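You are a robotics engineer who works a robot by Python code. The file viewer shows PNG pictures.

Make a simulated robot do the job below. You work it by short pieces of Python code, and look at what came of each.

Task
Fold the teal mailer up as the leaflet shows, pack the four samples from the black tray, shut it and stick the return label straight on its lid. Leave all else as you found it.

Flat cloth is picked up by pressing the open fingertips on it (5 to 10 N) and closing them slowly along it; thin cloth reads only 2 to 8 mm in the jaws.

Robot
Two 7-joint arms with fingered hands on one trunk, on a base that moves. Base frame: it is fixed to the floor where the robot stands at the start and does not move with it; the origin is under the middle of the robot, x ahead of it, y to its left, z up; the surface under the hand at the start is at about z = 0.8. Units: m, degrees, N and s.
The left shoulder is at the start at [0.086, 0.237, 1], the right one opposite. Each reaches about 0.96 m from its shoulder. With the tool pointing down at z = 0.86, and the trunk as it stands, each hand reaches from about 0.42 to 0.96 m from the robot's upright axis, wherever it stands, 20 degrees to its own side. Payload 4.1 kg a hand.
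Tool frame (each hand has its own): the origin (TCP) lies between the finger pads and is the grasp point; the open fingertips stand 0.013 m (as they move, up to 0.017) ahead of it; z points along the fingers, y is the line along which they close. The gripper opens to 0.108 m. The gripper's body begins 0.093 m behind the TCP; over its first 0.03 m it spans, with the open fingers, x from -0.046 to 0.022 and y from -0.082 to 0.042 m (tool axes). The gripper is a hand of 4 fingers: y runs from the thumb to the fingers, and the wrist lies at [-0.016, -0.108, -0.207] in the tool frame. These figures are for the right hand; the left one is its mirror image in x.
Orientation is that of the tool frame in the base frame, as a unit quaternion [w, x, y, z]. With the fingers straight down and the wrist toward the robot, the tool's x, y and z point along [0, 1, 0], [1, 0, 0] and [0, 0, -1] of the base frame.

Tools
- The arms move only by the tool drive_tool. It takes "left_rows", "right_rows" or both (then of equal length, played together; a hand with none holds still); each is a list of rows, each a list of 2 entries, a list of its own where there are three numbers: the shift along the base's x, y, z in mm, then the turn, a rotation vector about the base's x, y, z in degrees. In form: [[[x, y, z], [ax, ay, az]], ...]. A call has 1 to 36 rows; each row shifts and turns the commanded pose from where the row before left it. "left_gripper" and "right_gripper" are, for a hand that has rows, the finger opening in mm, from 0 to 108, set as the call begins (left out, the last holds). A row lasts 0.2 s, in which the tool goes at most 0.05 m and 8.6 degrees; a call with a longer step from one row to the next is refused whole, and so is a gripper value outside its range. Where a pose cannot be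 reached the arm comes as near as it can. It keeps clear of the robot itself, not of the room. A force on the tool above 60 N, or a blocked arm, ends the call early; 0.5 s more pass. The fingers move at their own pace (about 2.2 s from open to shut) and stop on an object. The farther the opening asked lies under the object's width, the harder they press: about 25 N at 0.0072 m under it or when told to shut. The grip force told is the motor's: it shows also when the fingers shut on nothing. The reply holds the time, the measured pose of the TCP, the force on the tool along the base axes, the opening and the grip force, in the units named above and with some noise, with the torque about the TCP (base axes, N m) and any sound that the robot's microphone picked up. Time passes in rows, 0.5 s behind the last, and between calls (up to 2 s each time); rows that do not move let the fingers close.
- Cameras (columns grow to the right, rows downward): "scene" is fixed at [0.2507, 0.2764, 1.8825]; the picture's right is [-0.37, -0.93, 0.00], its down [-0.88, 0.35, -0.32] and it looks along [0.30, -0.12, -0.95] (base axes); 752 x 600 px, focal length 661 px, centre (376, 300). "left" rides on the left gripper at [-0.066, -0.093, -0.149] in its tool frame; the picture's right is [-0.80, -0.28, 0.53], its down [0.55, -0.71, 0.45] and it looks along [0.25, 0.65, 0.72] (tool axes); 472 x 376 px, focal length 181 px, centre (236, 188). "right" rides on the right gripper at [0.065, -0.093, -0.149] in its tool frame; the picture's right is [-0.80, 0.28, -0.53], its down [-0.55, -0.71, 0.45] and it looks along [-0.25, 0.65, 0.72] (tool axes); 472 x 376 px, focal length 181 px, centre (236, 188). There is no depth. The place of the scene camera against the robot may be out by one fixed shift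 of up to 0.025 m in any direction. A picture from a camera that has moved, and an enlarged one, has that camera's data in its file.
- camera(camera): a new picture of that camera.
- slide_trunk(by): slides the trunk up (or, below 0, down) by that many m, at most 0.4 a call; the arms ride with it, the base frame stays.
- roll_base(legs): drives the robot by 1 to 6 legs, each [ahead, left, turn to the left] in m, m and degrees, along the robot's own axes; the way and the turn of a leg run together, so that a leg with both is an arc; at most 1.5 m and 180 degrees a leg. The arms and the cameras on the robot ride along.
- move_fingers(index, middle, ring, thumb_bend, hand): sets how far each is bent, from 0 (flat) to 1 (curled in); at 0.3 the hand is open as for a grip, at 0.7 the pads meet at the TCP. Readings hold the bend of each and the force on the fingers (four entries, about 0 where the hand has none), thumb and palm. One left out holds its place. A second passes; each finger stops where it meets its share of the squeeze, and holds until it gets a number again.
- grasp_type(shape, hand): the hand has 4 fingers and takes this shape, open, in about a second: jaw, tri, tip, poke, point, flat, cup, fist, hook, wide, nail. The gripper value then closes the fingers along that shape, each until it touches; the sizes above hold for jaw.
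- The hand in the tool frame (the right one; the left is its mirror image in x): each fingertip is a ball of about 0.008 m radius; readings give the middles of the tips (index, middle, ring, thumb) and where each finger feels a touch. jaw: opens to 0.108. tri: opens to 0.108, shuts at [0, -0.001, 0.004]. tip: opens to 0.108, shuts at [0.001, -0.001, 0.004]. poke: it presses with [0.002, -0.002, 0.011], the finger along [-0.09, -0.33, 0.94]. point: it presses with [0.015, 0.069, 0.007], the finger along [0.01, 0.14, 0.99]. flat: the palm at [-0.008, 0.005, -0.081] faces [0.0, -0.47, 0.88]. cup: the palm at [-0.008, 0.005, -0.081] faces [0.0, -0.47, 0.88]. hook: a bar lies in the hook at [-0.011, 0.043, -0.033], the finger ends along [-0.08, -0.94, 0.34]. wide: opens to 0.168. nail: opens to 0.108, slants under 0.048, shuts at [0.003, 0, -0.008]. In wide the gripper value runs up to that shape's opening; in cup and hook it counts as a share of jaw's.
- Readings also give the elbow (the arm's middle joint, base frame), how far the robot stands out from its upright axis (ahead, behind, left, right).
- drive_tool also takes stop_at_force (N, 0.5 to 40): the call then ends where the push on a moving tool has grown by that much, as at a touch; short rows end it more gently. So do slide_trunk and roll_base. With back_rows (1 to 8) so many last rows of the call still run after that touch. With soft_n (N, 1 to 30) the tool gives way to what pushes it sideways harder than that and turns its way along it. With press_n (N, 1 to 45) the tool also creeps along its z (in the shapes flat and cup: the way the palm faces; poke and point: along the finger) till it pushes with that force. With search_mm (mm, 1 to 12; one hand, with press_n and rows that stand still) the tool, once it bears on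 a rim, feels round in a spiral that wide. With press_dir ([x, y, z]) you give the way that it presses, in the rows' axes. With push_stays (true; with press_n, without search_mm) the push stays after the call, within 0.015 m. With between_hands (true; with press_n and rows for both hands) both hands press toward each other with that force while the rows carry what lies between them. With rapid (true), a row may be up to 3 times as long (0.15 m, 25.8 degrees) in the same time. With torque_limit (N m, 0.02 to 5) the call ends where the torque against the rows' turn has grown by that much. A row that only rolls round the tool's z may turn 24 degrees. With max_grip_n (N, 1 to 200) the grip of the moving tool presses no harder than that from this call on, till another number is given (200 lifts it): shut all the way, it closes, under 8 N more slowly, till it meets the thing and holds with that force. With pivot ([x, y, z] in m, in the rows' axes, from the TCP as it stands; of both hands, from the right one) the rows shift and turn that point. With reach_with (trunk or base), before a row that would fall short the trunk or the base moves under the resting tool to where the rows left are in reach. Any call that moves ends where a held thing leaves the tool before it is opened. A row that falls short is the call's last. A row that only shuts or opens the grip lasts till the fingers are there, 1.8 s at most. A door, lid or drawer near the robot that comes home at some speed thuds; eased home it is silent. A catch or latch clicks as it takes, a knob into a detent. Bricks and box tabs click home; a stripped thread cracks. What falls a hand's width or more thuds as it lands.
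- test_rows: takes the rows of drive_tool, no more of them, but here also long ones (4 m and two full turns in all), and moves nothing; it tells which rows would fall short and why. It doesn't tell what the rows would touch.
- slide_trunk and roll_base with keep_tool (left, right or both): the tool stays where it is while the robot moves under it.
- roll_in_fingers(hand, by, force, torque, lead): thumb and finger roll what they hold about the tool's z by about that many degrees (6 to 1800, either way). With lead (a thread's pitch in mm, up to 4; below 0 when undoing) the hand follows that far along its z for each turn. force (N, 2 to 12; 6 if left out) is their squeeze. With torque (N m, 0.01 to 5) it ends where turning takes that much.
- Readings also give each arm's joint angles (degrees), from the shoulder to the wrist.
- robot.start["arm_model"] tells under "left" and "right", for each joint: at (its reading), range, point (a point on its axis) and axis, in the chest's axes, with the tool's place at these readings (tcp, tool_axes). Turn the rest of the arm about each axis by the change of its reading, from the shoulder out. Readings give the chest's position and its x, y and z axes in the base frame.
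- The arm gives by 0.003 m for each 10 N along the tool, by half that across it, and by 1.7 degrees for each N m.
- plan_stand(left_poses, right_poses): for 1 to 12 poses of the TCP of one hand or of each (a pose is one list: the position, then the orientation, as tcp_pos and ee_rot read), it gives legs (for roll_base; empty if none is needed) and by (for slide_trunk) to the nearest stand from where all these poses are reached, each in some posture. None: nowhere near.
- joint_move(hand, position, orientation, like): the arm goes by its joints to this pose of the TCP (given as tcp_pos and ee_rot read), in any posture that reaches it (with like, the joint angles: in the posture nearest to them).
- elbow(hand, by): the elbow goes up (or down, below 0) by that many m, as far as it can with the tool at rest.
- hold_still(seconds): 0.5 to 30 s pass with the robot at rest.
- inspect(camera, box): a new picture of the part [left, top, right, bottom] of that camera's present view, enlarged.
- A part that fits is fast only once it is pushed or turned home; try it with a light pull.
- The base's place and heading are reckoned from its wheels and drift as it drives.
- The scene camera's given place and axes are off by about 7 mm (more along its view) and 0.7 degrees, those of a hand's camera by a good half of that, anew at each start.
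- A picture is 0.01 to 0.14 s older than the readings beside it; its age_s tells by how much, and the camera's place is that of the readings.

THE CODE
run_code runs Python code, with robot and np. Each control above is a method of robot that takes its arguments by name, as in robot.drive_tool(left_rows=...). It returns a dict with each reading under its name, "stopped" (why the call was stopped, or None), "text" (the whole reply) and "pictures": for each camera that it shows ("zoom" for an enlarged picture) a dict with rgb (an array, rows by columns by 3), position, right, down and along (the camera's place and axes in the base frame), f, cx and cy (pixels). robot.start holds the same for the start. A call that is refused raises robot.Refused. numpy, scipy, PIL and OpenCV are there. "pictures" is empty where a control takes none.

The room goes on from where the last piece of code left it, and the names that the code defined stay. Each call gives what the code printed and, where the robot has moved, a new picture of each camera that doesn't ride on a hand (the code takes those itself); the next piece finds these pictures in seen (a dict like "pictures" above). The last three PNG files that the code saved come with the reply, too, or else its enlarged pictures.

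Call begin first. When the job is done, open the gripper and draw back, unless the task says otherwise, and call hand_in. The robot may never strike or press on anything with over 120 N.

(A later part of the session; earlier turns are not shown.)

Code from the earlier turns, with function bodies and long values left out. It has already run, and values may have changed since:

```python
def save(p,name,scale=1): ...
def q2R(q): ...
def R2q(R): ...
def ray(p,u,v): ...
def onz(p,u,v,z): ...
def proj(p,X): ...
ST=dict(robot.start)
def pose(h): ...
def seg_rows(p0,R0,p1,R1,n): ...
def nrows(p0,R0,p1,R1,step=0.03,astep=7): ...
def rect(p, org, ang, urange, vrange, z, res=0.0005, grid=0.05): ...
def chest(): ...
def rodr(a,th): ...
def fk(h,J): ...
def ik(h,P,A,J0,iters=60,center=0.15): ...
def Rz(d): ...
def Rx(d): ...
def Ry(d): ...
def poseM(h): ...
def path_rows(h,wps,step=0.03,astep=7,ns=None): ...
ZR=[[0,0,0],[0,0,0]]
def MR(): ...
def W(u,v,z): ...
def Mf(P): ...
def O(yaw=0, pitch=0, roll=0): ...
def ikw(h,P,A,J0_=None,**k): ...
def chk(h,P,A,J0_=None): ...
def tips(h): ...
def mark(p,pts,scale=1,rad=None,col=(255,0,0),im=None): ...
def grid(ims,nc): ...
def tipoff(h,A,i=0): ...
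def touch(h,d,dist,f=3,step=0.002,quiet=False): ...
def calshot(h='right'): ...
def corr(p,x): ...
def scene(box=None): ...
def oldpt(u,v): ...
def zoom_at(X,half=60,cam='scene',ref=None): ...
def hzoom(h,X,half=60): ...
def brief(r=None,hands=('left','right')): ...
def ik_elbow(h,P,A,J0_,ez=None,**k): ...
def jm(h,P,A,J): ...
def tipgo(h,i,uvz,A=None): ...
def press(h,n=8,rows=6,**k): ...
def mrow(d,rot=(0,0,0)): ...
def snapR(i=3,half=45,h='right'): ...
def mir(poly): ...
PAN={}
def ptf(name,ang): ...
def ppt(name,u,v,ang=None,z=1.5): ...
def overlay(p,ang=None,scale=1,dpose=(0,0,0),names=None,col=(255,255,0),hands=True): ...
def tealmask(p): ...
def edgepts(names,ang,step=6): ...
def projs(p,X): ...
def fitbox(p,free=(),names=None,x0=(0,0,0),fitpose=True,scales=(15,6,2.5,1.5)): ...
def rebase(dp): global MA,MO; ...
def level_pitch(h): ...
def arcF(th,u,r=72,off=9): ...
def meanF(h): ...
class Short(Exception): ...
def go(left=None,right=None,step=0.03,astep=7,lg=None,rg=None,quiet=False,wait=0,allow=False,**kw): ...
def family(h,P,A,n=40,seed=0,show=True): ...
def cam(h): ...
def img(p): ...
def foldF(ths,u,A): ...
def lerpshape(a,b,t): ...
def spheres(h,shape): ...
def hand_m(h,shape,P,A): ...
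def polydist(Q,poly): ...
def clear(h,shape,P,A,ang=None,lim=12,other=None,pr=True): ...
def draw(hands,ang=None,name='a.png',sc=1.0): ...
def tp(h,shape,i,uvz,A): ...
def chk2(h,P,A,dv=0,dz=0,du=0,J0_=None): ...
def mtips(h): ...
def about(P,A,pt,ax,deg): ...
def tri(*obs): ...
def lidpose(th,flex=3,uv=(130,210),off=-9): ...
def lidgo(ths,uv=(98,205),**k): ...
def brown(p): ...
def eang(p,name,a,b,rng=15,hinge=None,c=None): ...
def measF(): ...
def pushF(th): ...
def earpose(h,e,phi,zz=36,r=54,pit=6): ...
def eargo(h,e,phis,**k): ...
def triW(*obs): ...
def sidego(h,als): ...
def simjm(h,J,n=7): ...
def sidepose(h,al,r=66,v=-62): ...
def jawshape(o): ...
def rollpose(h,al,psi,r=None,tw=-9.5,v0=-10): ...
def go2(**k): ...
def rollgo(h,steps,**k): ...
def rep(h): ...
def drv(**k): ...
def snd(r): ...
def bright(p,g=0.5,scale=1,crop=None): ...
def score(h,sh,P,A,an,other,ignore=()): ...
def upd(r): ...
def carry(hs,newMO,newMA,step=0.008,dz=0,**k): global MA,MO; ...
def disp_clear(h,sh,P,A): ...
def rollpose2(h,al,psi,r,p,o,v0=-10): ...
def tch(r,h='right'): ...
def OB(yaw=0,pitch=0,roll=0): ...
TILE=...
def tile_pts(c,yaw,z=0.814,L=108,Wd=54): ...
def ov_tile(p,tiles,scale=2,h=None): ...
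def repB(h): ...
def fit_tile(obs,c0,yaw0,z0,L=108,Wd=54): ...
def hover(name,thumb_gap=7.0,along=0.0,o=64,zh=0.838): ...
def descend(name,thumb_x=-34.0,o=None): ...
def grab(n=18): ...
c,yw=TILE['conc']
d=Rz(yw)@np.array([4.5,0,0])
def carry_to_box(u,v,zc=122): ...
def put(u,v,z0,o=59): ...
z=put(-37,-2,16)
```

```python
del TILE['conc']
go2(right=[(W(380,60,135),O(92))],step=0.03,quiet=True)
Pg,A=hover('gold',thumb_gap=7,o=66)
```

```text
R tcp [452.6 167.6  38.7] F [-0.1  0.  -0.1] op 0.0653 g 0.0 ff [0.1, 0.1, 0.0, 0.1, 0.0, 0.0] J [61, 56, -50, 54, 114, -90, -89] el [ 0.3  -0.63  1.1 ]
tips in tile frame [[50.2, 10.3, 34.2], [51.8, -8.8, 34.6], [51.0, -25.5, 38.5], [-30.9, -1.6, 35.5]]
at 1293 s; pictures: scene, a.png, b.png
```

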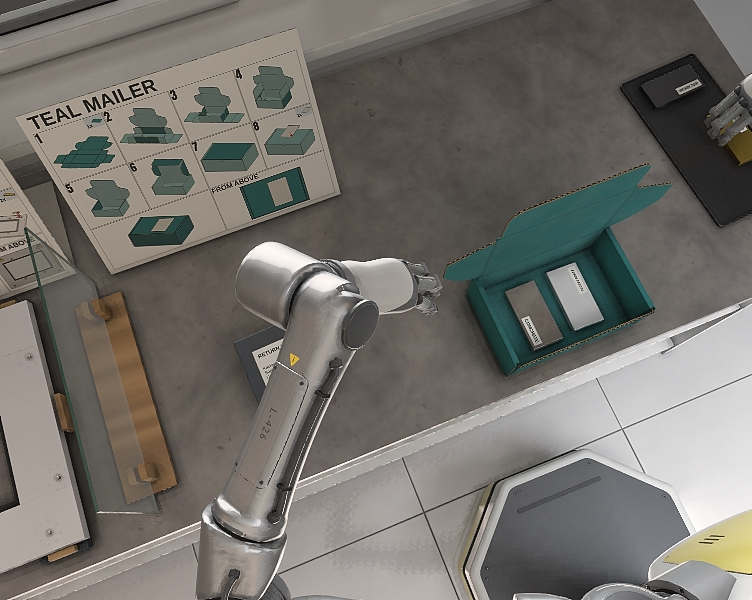

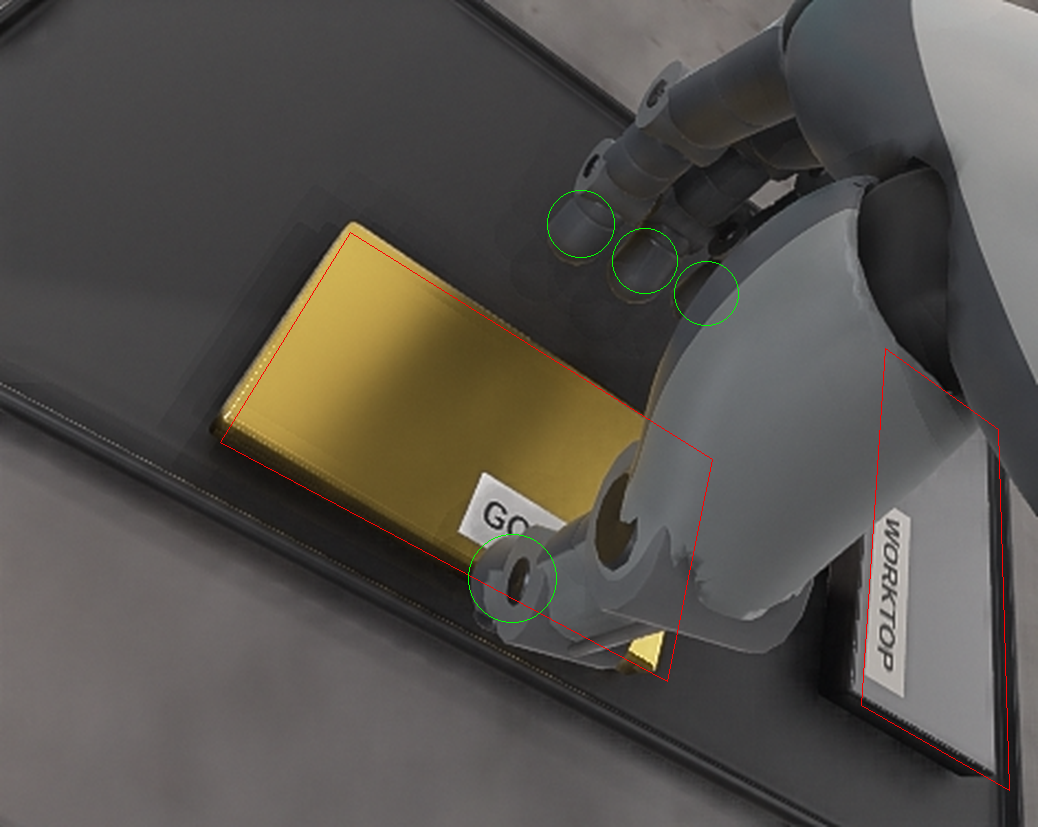

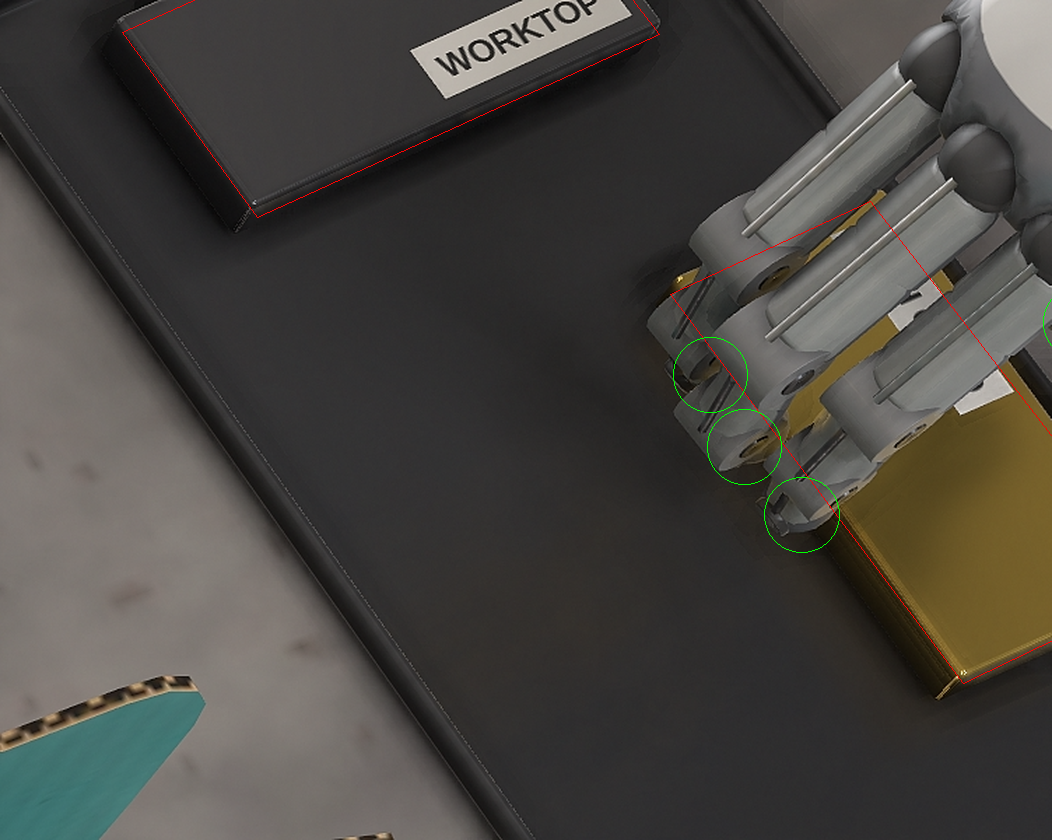

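```python
descend('gold',thumb_x=-30.5)
if ST['right_tcp_pos'][2]<0.8205: grab()
else: p=hzoom('right',np.array(ST['right_tcp_pos']),85); save(p,'a.png',2)
```

```text
[[49.6, 9.2, 27.8], [51.1, -9.9, 28.2], [50.3, -26.6, 32.1], [-31.6, -2.6, 29.1]]
right tcp [ 0.6181 -0.5693  0.8201] F [ 0.1 -1.3  0.8] o 0.0654 g 0.0 [0.0, 0.0, 0.0, 0.0, 1.1, 0.1] tips [[606.3, -529.7, 815.6], [625.2, -526.6, 815.9], [641.9, -526.0, 819.8], [624.7, -609.6, 817.0]] : [-, -, -, [-0.0018, -0.0423, 0.0097]]
[[48.8, 9.8, 15.6], [50.3, -9.3, 15.9], [49.6, -26.0, 19.8], [-32.4, -2.1, 17.0]]
right tcp [ 0.618  -0.5691  0.8205] F [-0.1 -0.6  2. ] o 0.0478 g 17.9 [9.6, 5.2, 2.5, 0.0, 17.0, 0.0] tips [[606.2, -538.1, 817.0], [624.1, -536.4, 816.3], [642.6, -535.9, 821.1], [623.4, -601.6, 816.8]] : [[0.0092, 0.0269, 0.0047], [-0.0096, 0.0274, 0.0039], [-0.0273, 0.0263, 0.004], [-0.0031, -0.0274, 0.0049]]
right tcp [ 0.619  -0.5692  0.839 ] F [-0.   0.2 -1.2] o 0.0398 g 17.4 [8.4, 5.1, 1.1, 0.0, 17.9, 0.0] tips [[608.3, -541.7, 834.7], [625.3, -539.6, 835.8], [644.0, -538.6, 838.7], [623.0, -598.3, 836.0]] : [[0.0095, 0.0231, 0.0049], [-0.0092, 0.0233, 0.0053], [-0.0269, 0.0232, 0.0026], [-0.0078, -0.0305, 0.0108]]
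None
at 1301 s; pictures: scene, a.png
```

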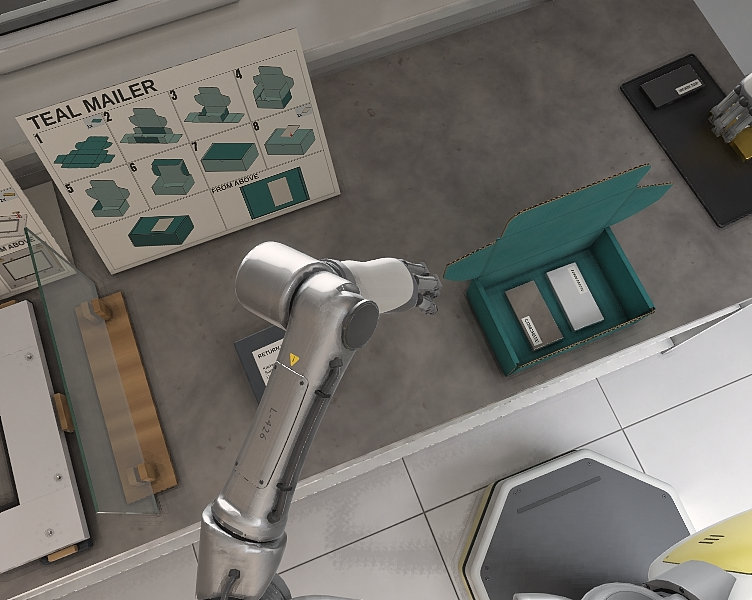

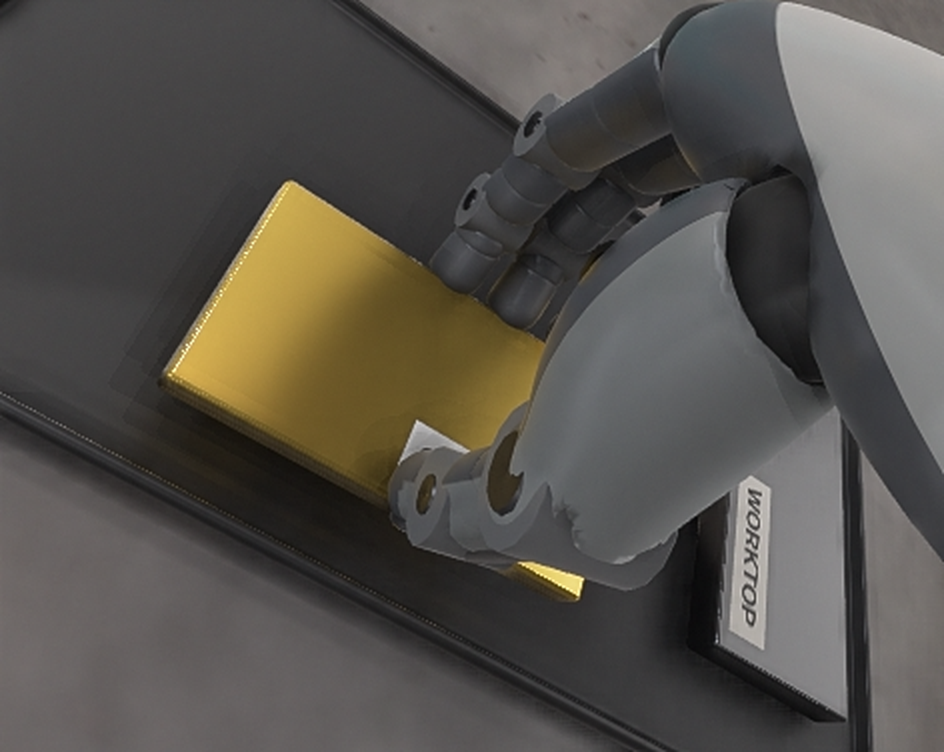

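```python
c,yw=TILE['gold']; d=Rz(yw)@np.array([2.0,0,0])
r=upd(robot.drive_tool(right_rows=[[[d[0],d[1],-2],[0,0,0]]]*3+[[[0,0,-2],[0,0,0]]]*8,stop_at_force=2.5)); repB('right'); print(r['stopped'])
r=drv(right_rows=[ZR]*5,right_gripper=70); repB('right')
p=hzoom('right',np.array(ST['right_tcp_pos']),85); ov_tile(p,TILE.values(),2,'right').save('a.png')
```

```text
right tcp [ 0.6166 -0.5637  0.8261] F [0.5 0.  0.1] o 0.0394 g 17.6 [8.9, 5.4, 1.0, 0.0, 17.9, 0.1] tips [[606.0, -536.2, 821.8], [623.0, -534.1, 822.9], [641.7, -533.2, 825.7], [620.5, -592.8, 823.0]] : [[0.0092, 0.0234, 0.0048], [-0.0095, 0.0234, 0.0047], [-0.0266, 0.0232, 0.0044], [-0.0077, -0.0311, 0.0115]]
stopped in row 9 (right hand): the force on the tool changed by as much as was asked; the commanded pose now lies on the row's line, as far along as the tool got
right tcp [ 0.6171 -0.5636  0.826 ] F [0.  0.4 0.3] o 0.0697 g 0.2 [0.1, 0.0, 0.0, 0.1, 0.0, 0.0] tips [[604.5, -522.0, 822.6], [622.7, -520.4, 821.5], [640.3, -518.9, 825.7], [626.4, -606.7, 822.5]]
at 1305 s; pictures: scene, a.png
```

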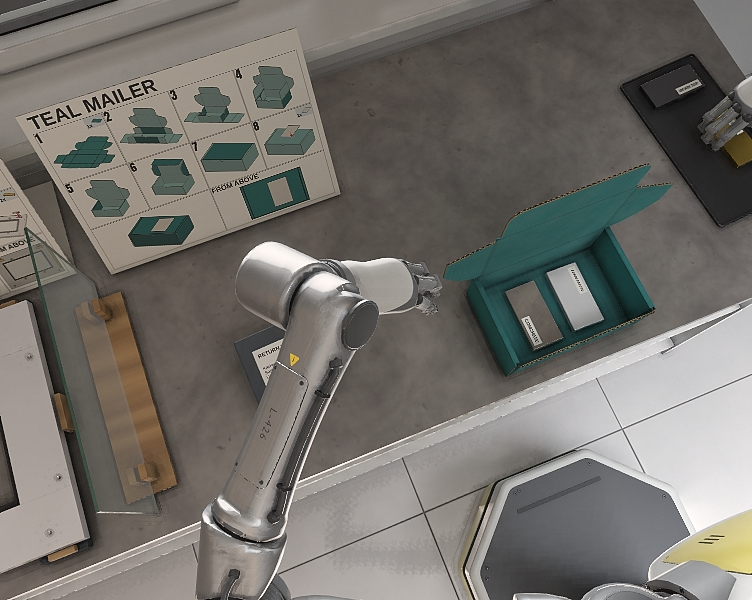

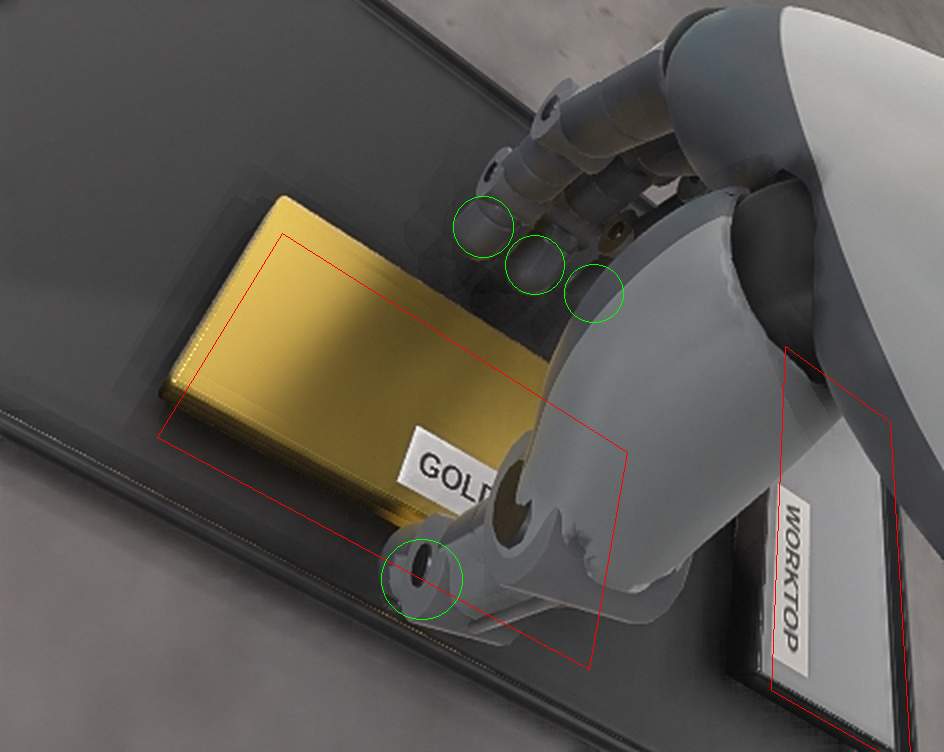

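```python
c,yw=TILE['gold']; TILE['gold']=(c+(Rz(yw)@np.array([0.0105,0.001,0]))[:2],yw)
drv(right_rows=[[[0,0,4],[0,0,0]]]*2+[ZR])
descend('gold',thumb_x=-36.0,o=63)
if ST['right_tcp_pos'][2]<0.8188: grab()
else: p=hzoom('right',np.array(ST['right_tcp_pos']),85); save(p,'a.png',2)
```

```text
[[42.8, 10.0, 25.9], [42.8, -9.8, 25.7], [43.9, -26.0, 29.8], [-35.8, -2.3, 27.0]]
right tcp [ 0.6173 -0.5633  0.8174] F [-0.7  0.2  0.4] o 0.0626 g 0.1 [0.0, 1.0, 0.0, 0.0, 0.2, 0.0] tips [[605.3, -525.2, 813.4], [625.0, -523.7, 813.2], [641.1, -521.3, 817.2], [624.0, -602.6, 814.3]] : [-, [-0.0146, 0.0391, 0.0133], -, -]
[[42.8, 9.5, 13.4], [42.8, -10.3, 13.2], [43.9, -26.6, 17.2], [-35.8, -2.9, 14.3]]
right tcp [ 0.6171 -0.5637  0.8174] F [-0.3 -0.5  2.1] o 0.0483 g 18.2 [10.6, 5.2, 2.7, 0.0, 18.1, 0.0] tips [[606.5, -533.1, 813.0], [625.3, -529.9, 813.1], [641.6, -528.4, 817.9], [622.6, -598.0, 813.8]] : [[0.009, 0.0271, 0.0051], [-0.0102, 0.0267, 0.0037], [-0.0283, 0.0272, 0.0012], [-0.0025, -0.028, 0.0034]]
right tcp [ 0.6173 -0.5626  0.8364] F [-0.1 -0.1 -1.1] o 0.0481 g 18.3 [9.7, 5.5, 2.5, 0.0, 17.7, 0.0] tips [[606.6, -532.1, 832.0], [625.3, -528.7, 832.0], [641.7, -527.2, 836.7], [622.9, -596.9, 832.9]] : [[0.0086, 0.0271, 0.0039], [-0.0102, 0.0272, 0.0048], [-0.0281, 0.0272, -0.0003], [-0.0034, -0.029, 0.0024]]
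None
at 1314 s; pictures: scene, a.png
```

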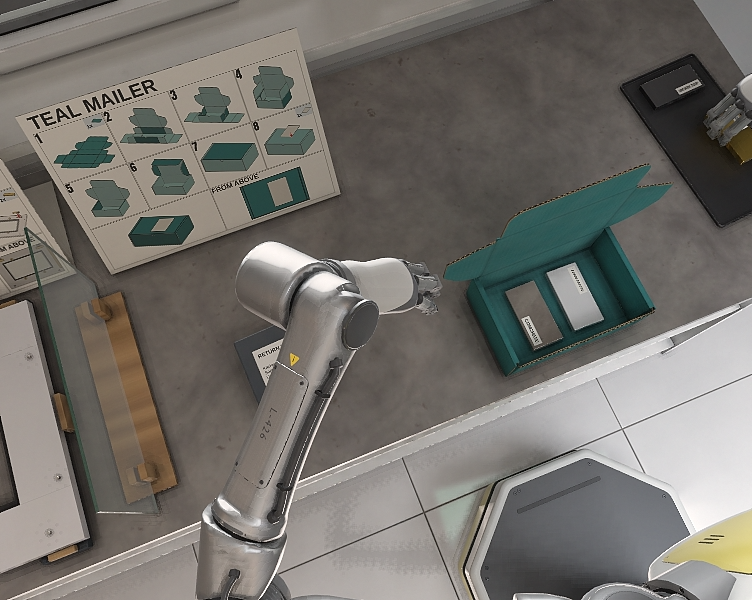

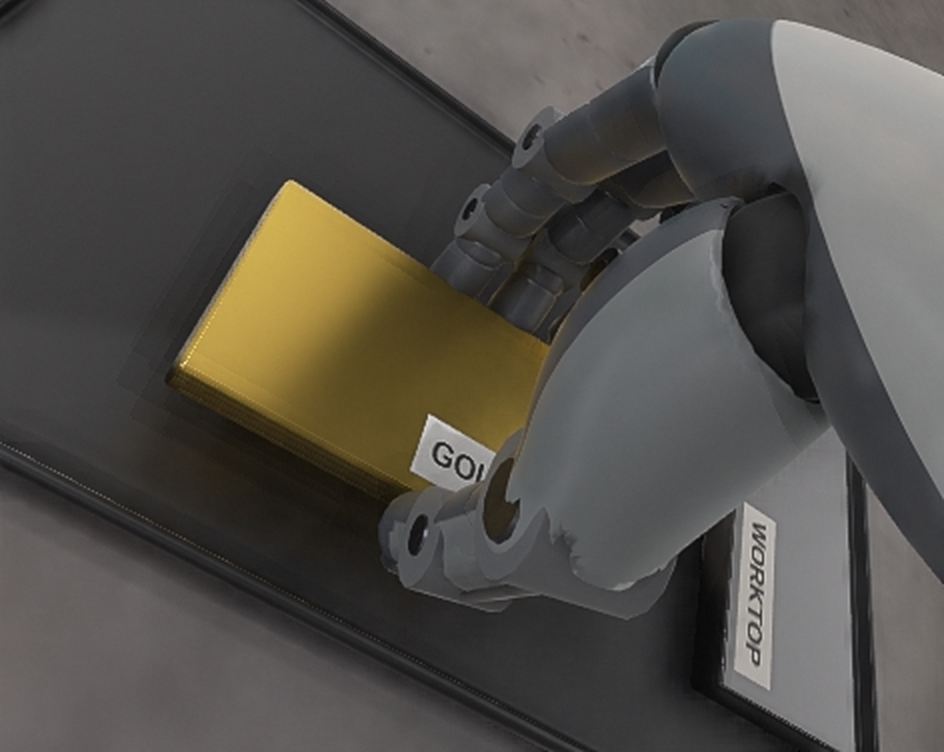

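```python
z=scene([440,170,752,400]); cc=np.array([Mf(onz(z,a/1.3,b/1.3,0.815)) for a,b in [(204,409),(295,377),(384,556),(294,588)]]); print(cc.round(1).tolist(),cc.mean(0))
carry_to_box(43,3,zc=122)
z=put(43,3,28,o=66)
```

```text
[[-62.1, 55.0, 15.0], [-8.4, 53.1, 15.0], [-9.5, -54.6, 15.0], [-61.2, -52.4, 15.0]] [-35.3142   0.303   15.    ]
right tcp [ 0.4515 -0.1599  0.9215] F [ 0.1  0.6 -0.5] o 0.0481 g 18.2 [9.8, 5.7, 2.0, 0.0, 17.5, 0.0] tips [[443.5, -128.6, 917.1], [461.8, -128.0, 917.3], [478.9, -126.8, 921.8], [454.1, -194.5, 917.9]] : [[0.0099, 0.0276, 0.0039], [-0.0101, 0.0271, 0.0038], [-0.0277, 0.0272, 0.0018], [-0.0027, -0.0285, 0.0023]]
right tcp [ 0.4516 -0.1589  0.8282] F [0.2 0.  1.1] o 0.0477 g 18.2 [9.7, 5.4, 2.4, 0.1, 17.5, 0.0] tips [[443.0, -127.7, 823.8], [460.3, -126.2, 824.0], [478.6, -125.1, 827.2], [454.4, -191.1, 824.7]] : [[0.009, 0.0272, 0.0037], [-0.0101, 0.0275, 0.0045], [-0.0283, 0.0272, 0.0012], [-0.0026, -0.0285, 0.0024]]
stopped in row 9 (right hand): the force on the tool changed by as much as was asked; the commanded pose now lies on the row's line, as far along as the tool got
right tcp [ 0.4519 -0.1593  0.8278] F [-0.2 -0.1  0.4] o 0.0659 g 0.1 [0.0, 0.0, 0.0, 0.1, 0.1, 0.0] tips [[442.1, -118.2, 822.8], [461.1, -119.5, 824.3], [479.4, -117.7, 827.3], [456.7, -200.5, 825.2]] 
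R tcp [261.4   2.5 136.3] F [0.1 0.7 0. ] op 0.0659 g 0.0 ff [0.0, 0.0, 0.0, 0.1, 0.0, 0.1] J [53, 76, -45, 123, 112, -65, -38] el [ 0.2  -0.71  1.14]
at 1334 s; pictures: scene, a.png
```

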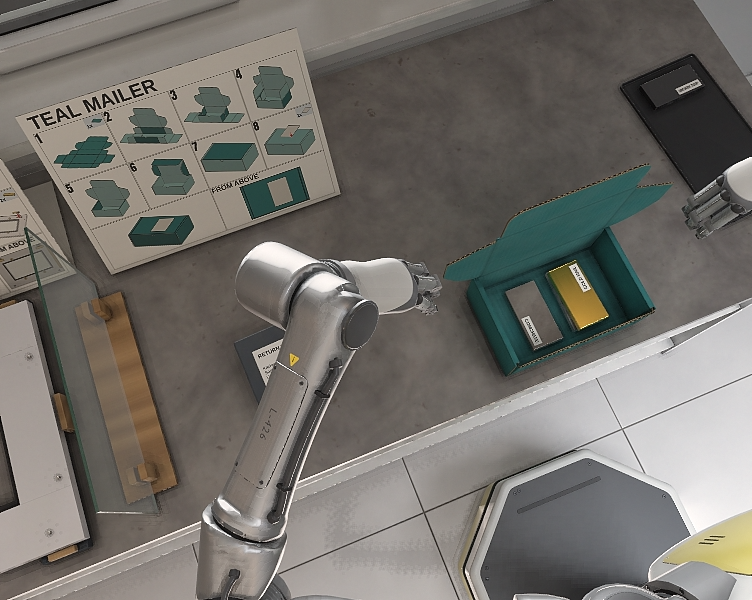

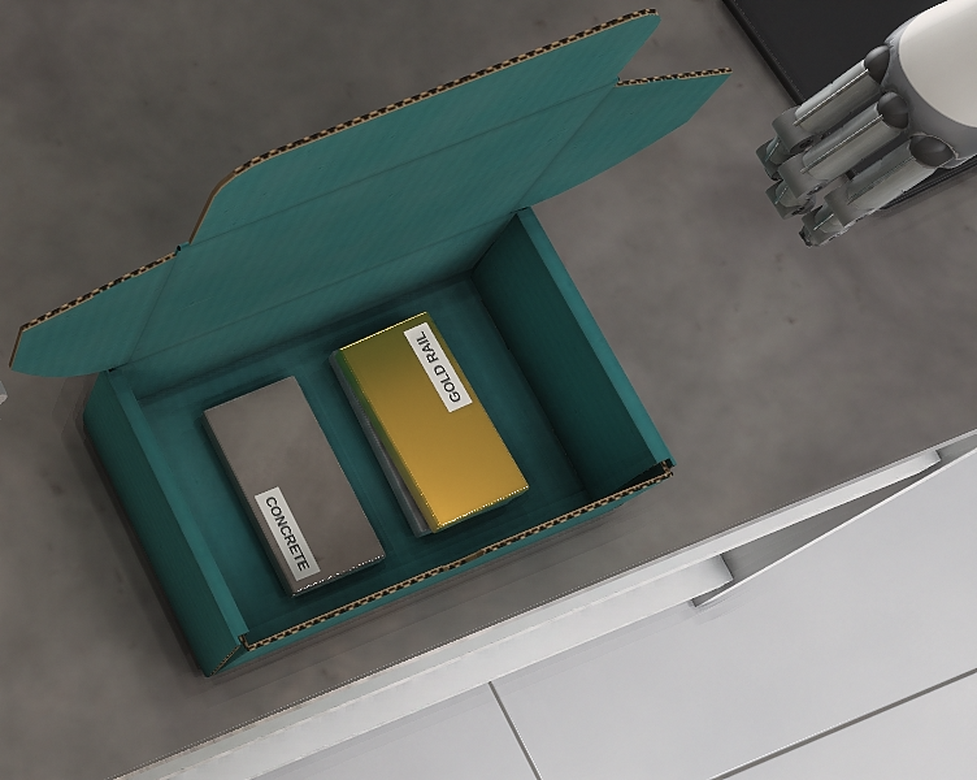

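```python
del TILE['gold']
go2(right=[(W(380,100,135),O(60))],step=0.03,quiet=True)
Pg,A=hover('work',thumb_gap=19,o=64)
```

```text
R tcp [403.6 298.3  36.4] F [-0.3  0.2 -0.4] op 0.0647 g 0.1 ff [0.1, 0.0, 0.1, 0.1, 0.1, 0.0] J [59, 56, -61, 75, 61, -50, 32] el [ 0.3  -0.62  1.07]
tips in tile frame [[34.2, 13.5, 31.1], [34.1, -4.9, 33.1], [35.1, -22.6, 36.5], [-45.9, 0.4, 33.2]]
at 1340 s; pictures: scene, a.png, b.png
```

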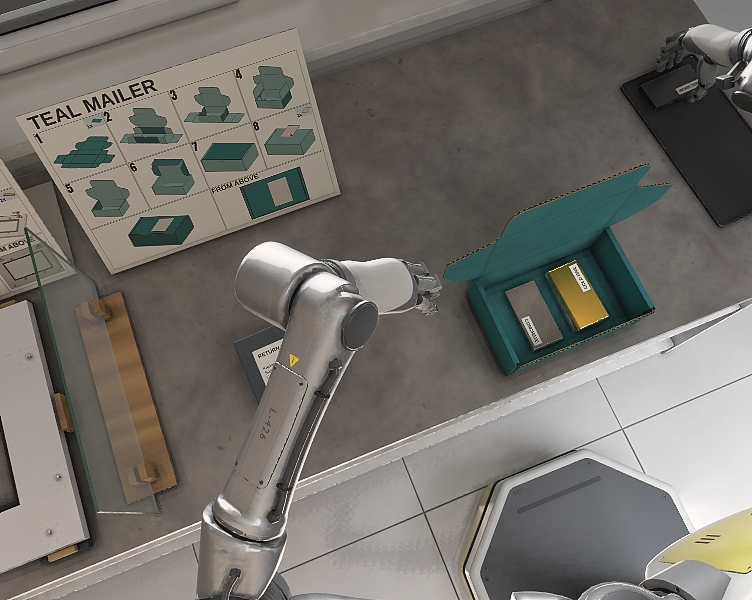

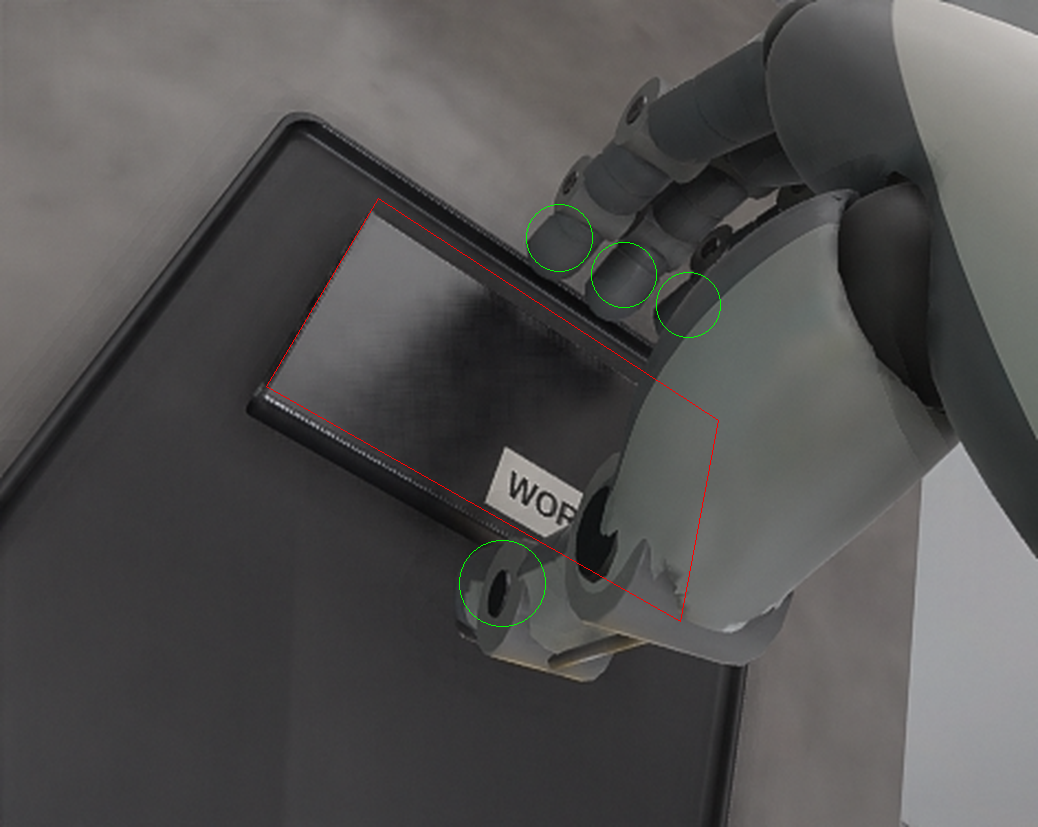

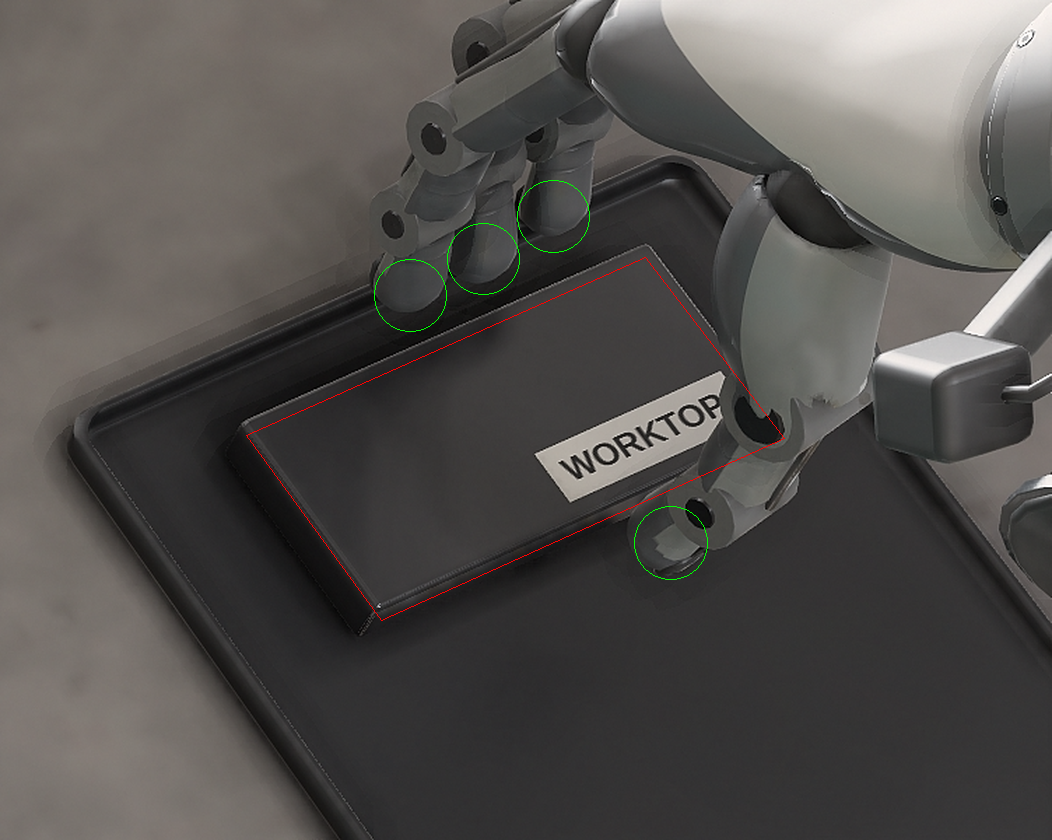

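```python
descend('work',thumb_x=-48.0)
c,yw=TILE['work']
for k in range(2):
    if ST['right_tcp_pos'][2]<0.8185: break
    d=Rz(yw)@np.array([-2.5,0,0])
    drv(right_rows=[[[0,0,1],[0,0,0]]]+[[[d[0],d[1],0],[0,0,0]]]*2+[ZR])
    touch('right',[0,0,-1],0.016,f=3,quiet=True); repB('right')
if ST['right_tcp_pos'][2]<0.8185: grab()
else: p=hzoom('right',np.array(ST['right_tcp_pos']),85); save(p,'a.png',2)
```

```text
[[31.2, 11.1, 28.0], [30.9, -7.3, 30.1], [31.8, -25.0, 33.4], [-49.0, -1.5, 30.2]]
right tcp [ 0.7441 -0.5223  0.8171] F [ 0.7 -0.5  1.4] o 0.0643 g 0.1 [0.2, 1.1, 0.0, 0.0, 0.0, 0.0] tips [[783.1, -510.6, 811.8], [784.5, -529.0, 813.8], [786.8, -546.6, 817.2], [704.3, -530.0, 813.9]] : [-, [-0.0129, 0.0367, 0.0107], -, -]
[[30.0, 10.1, 11.8], [29.9, -8.3, 13.8], [30.9, -26.1, 17.2], [-50.1, -3.1, 13.9]]
right tcp [ 0.7441 -0.5221  0.817 ] F [-0.8 -0.8  2. ] o 0.048 g 17.9 [9.7, 5.1, 2.3, 0.0, 18.1, 0.1] tips [[775.4, -510.7, 813.0], [776.6, -528.4, 813.3], [777.3, -547.8, 817.4], [711.6, -527.7, 813.4]] : [[0.009, 0.0274, 0.0048], [-0.0089, 0.027, 0.0042], [-0.0276, 0.0273, 0.0007], [-0.0029, -0.0275, 0.0025]]
right tcp [ 0.7441 -0.5211  0.8347] F [-0.2 -0.2 -2. ] o 0.0483 g 18.3 [9.6, 5.1, 2.1, 0.1, 16.9, 0.0] tips [[775.5, -509.5, 829.6], [778.0, -528.7, 830.9], [777.3, -546.8, 835.1], [711.6, -526.7, 831.1]] : [[0.0091, 0.0272, 0.0041], [-0.0106, 0.0269, 0.0041], [-0.0273, 0.0273, 0.0021], [-0.0023, -0.0282, 0.003]]
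None
at 1348 s; pictures: scene, a.png
```

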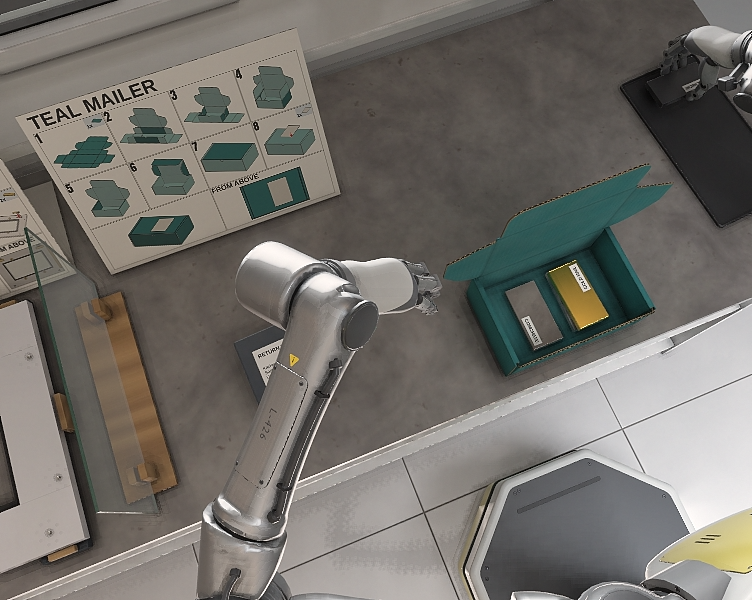

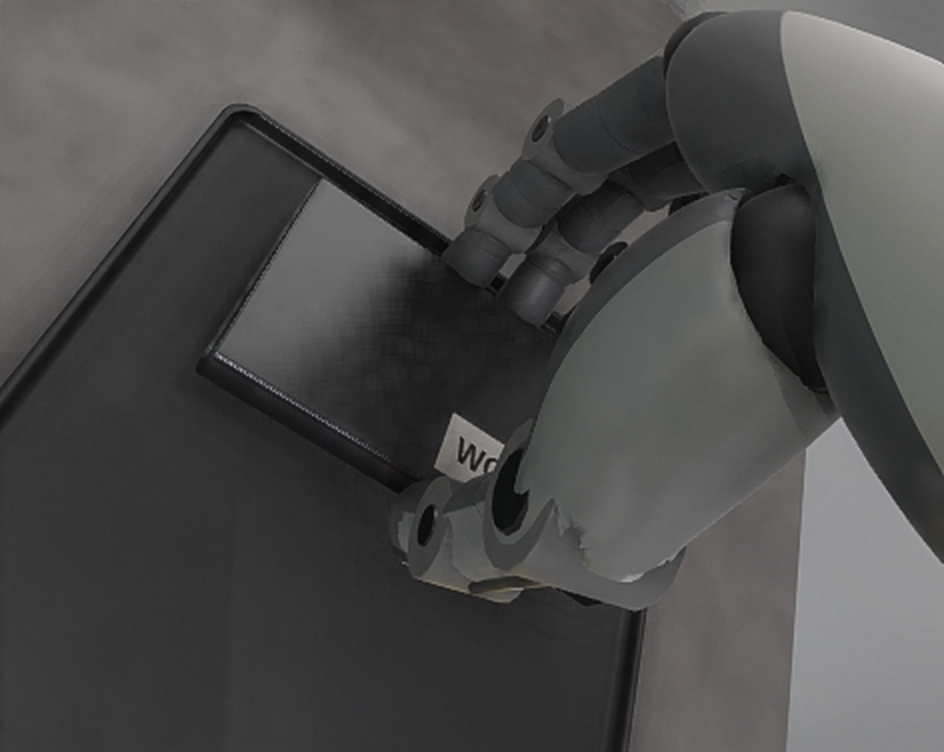

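```python
P=np.array(ST['right_tcp_pos'])
go(right=[(np.r_[P[:2],0.90],OB(4.5)),(W(370,150,122),O(55))],step=0.016,astep=4,quiet=True)
carry_to_box(-35,-3,zc=122)
z=put(-35,-3,28,o=63)
```

```text
right tcp [ 0.4448 -0.0814  0.924 ] F [-0.5 -0.7 -1.5] o 0.0483 g 17.9 [9.0, 5.7, 2.2, 0.0, 16.8, 0.1] tips [[435.5, -49.0, 920.6], [453.8, -49.1, 921.2], [471.7, -48.5, 924.5], [448.2, -114.3, 920.6]] : [[0.0092, 0.0275, 0.0038], [-0.0088, 0.0276, 0.0037], [-0.0277, 0.0271, 0.0022], [-0.003, -0.0285, 0.0038]]
right tcp [ 0.4458 -0.0812  0.8289] F [-0.2  0.5 -1.5] o 0.0481 g 18.2 [8.8, 5.9, 2.3, 0.0, 16.9, 0.0] tips [[436.6, -48.9, 824.1], [456.1, -49.1, 824.1], [474.0, -50.0, 828.2], [449.2, -114.1, 825.6]] : [[0.0093, 0.0272, 0.0047], [-0.0092, 0.0267, 0.0044], [-0.0278, 0.027, 0.0024], [-0.0027, -0.0274, 0.0037]]
stopped in row 8 (right hand): the force on the tool changed by as much as was asked; the commanded pose now lies on the row's line, as far along as the tool got
right tcp [ 0.4455 -0.0807  0.8272] F [ 0.2 -0.1  0.5] o 0.0637 g 0.1 [0.0, 0.1, 0.0, 0.0, 0.1, 0.0] tips [[435.6, -41.6, 822.6], [456.0, -41.2, 823.6], [473.5, -41.6, 827.1], [449.9, -120.6, 823.9]] 
R tcp [261.6  -3.8 134.5] F [ 0.1 -0.8  0.2] op 0.0637 g 0.0 ff [0.0, 0.1, 0.1, 0.0, 0.0, 0.1] J [52, 77, -44, 124, 112, -65, -38] el [ 0.2  -0.71  1.14]
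at 1371 s; pictures: scene, a.png
```

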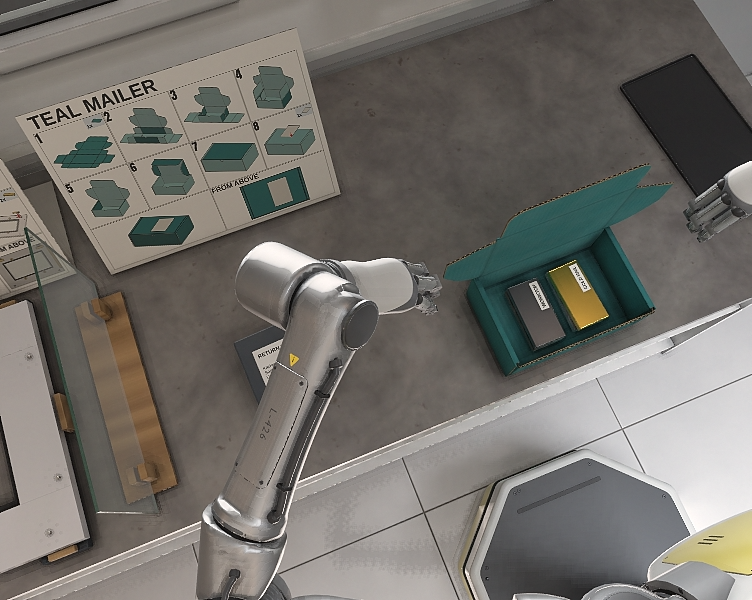

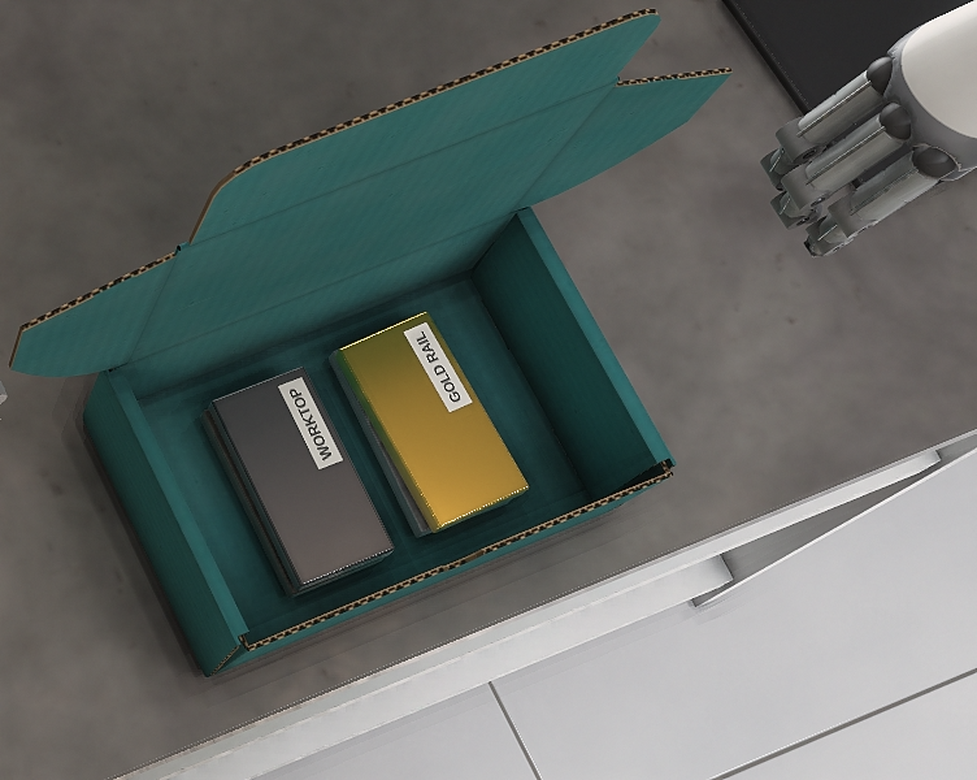

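```python
for n in ('F','B','L','T','Wr'): print(n,PAN[n])
go2(right=(W(300,-20,200),O(90)),left=(W(-340,-20,240),O(-90)),step=0.03,quiet=True)
z=scene([330,100,722,450])
fr=['F','B','L','Wl','Wr']
x=fitbox(z,free=fr,x0=(0,0,0),scales=(3,2,1.5)); print(x.round(1))
overlay(z,dict(zip(fr,x[3:])),1.6,x[:3],names=['base','F','B','L','T','Wl','Wr','Rl','Rr']).save('c.png')
print(ppt('L',0,PAN['L'][1][1]),ppt('T',0,PAN['T'][1][1]))
```

```text
F ('base', (0, -76.5), (-1, 0), [(-118, -76.5), (-118, -158), (-10, -158), (-8, -150), (0, -147), (8, -150), (10, -158), (118, -158), (118, -76.5)])
B ('base', (0, 76.5), (1, 0), [(-118, 76.5), (-118, 157.5), (118, 157.5), (118, 76.5)])
L ('B', (0, 157.5), (1, 0), [(-110, 157.5), (-110, 307.5), (110, 307.5), (110, 157.5)])
T ('L', (0, 307.5), (1, 0), [(-105, 307.5), (-105, 363), (-99, 377), (-86, 382.5), (86, 382.5), (99, 377), (105, 363), (105, 307.5)])
Wr ('L', (110, 0), (0, -1), [(110, 160), (122, 162), (145, 175), (165, 197), (182, 222), (182, 275), (110, 301)])
[-1.3 -0.8  0.1 89.  88.9  2.2  0.3  5.4]
[ 0.  76.5 82.5] [  0.      73.8821 232.4772]
at 1372 s; pictures: scene, c.png
```

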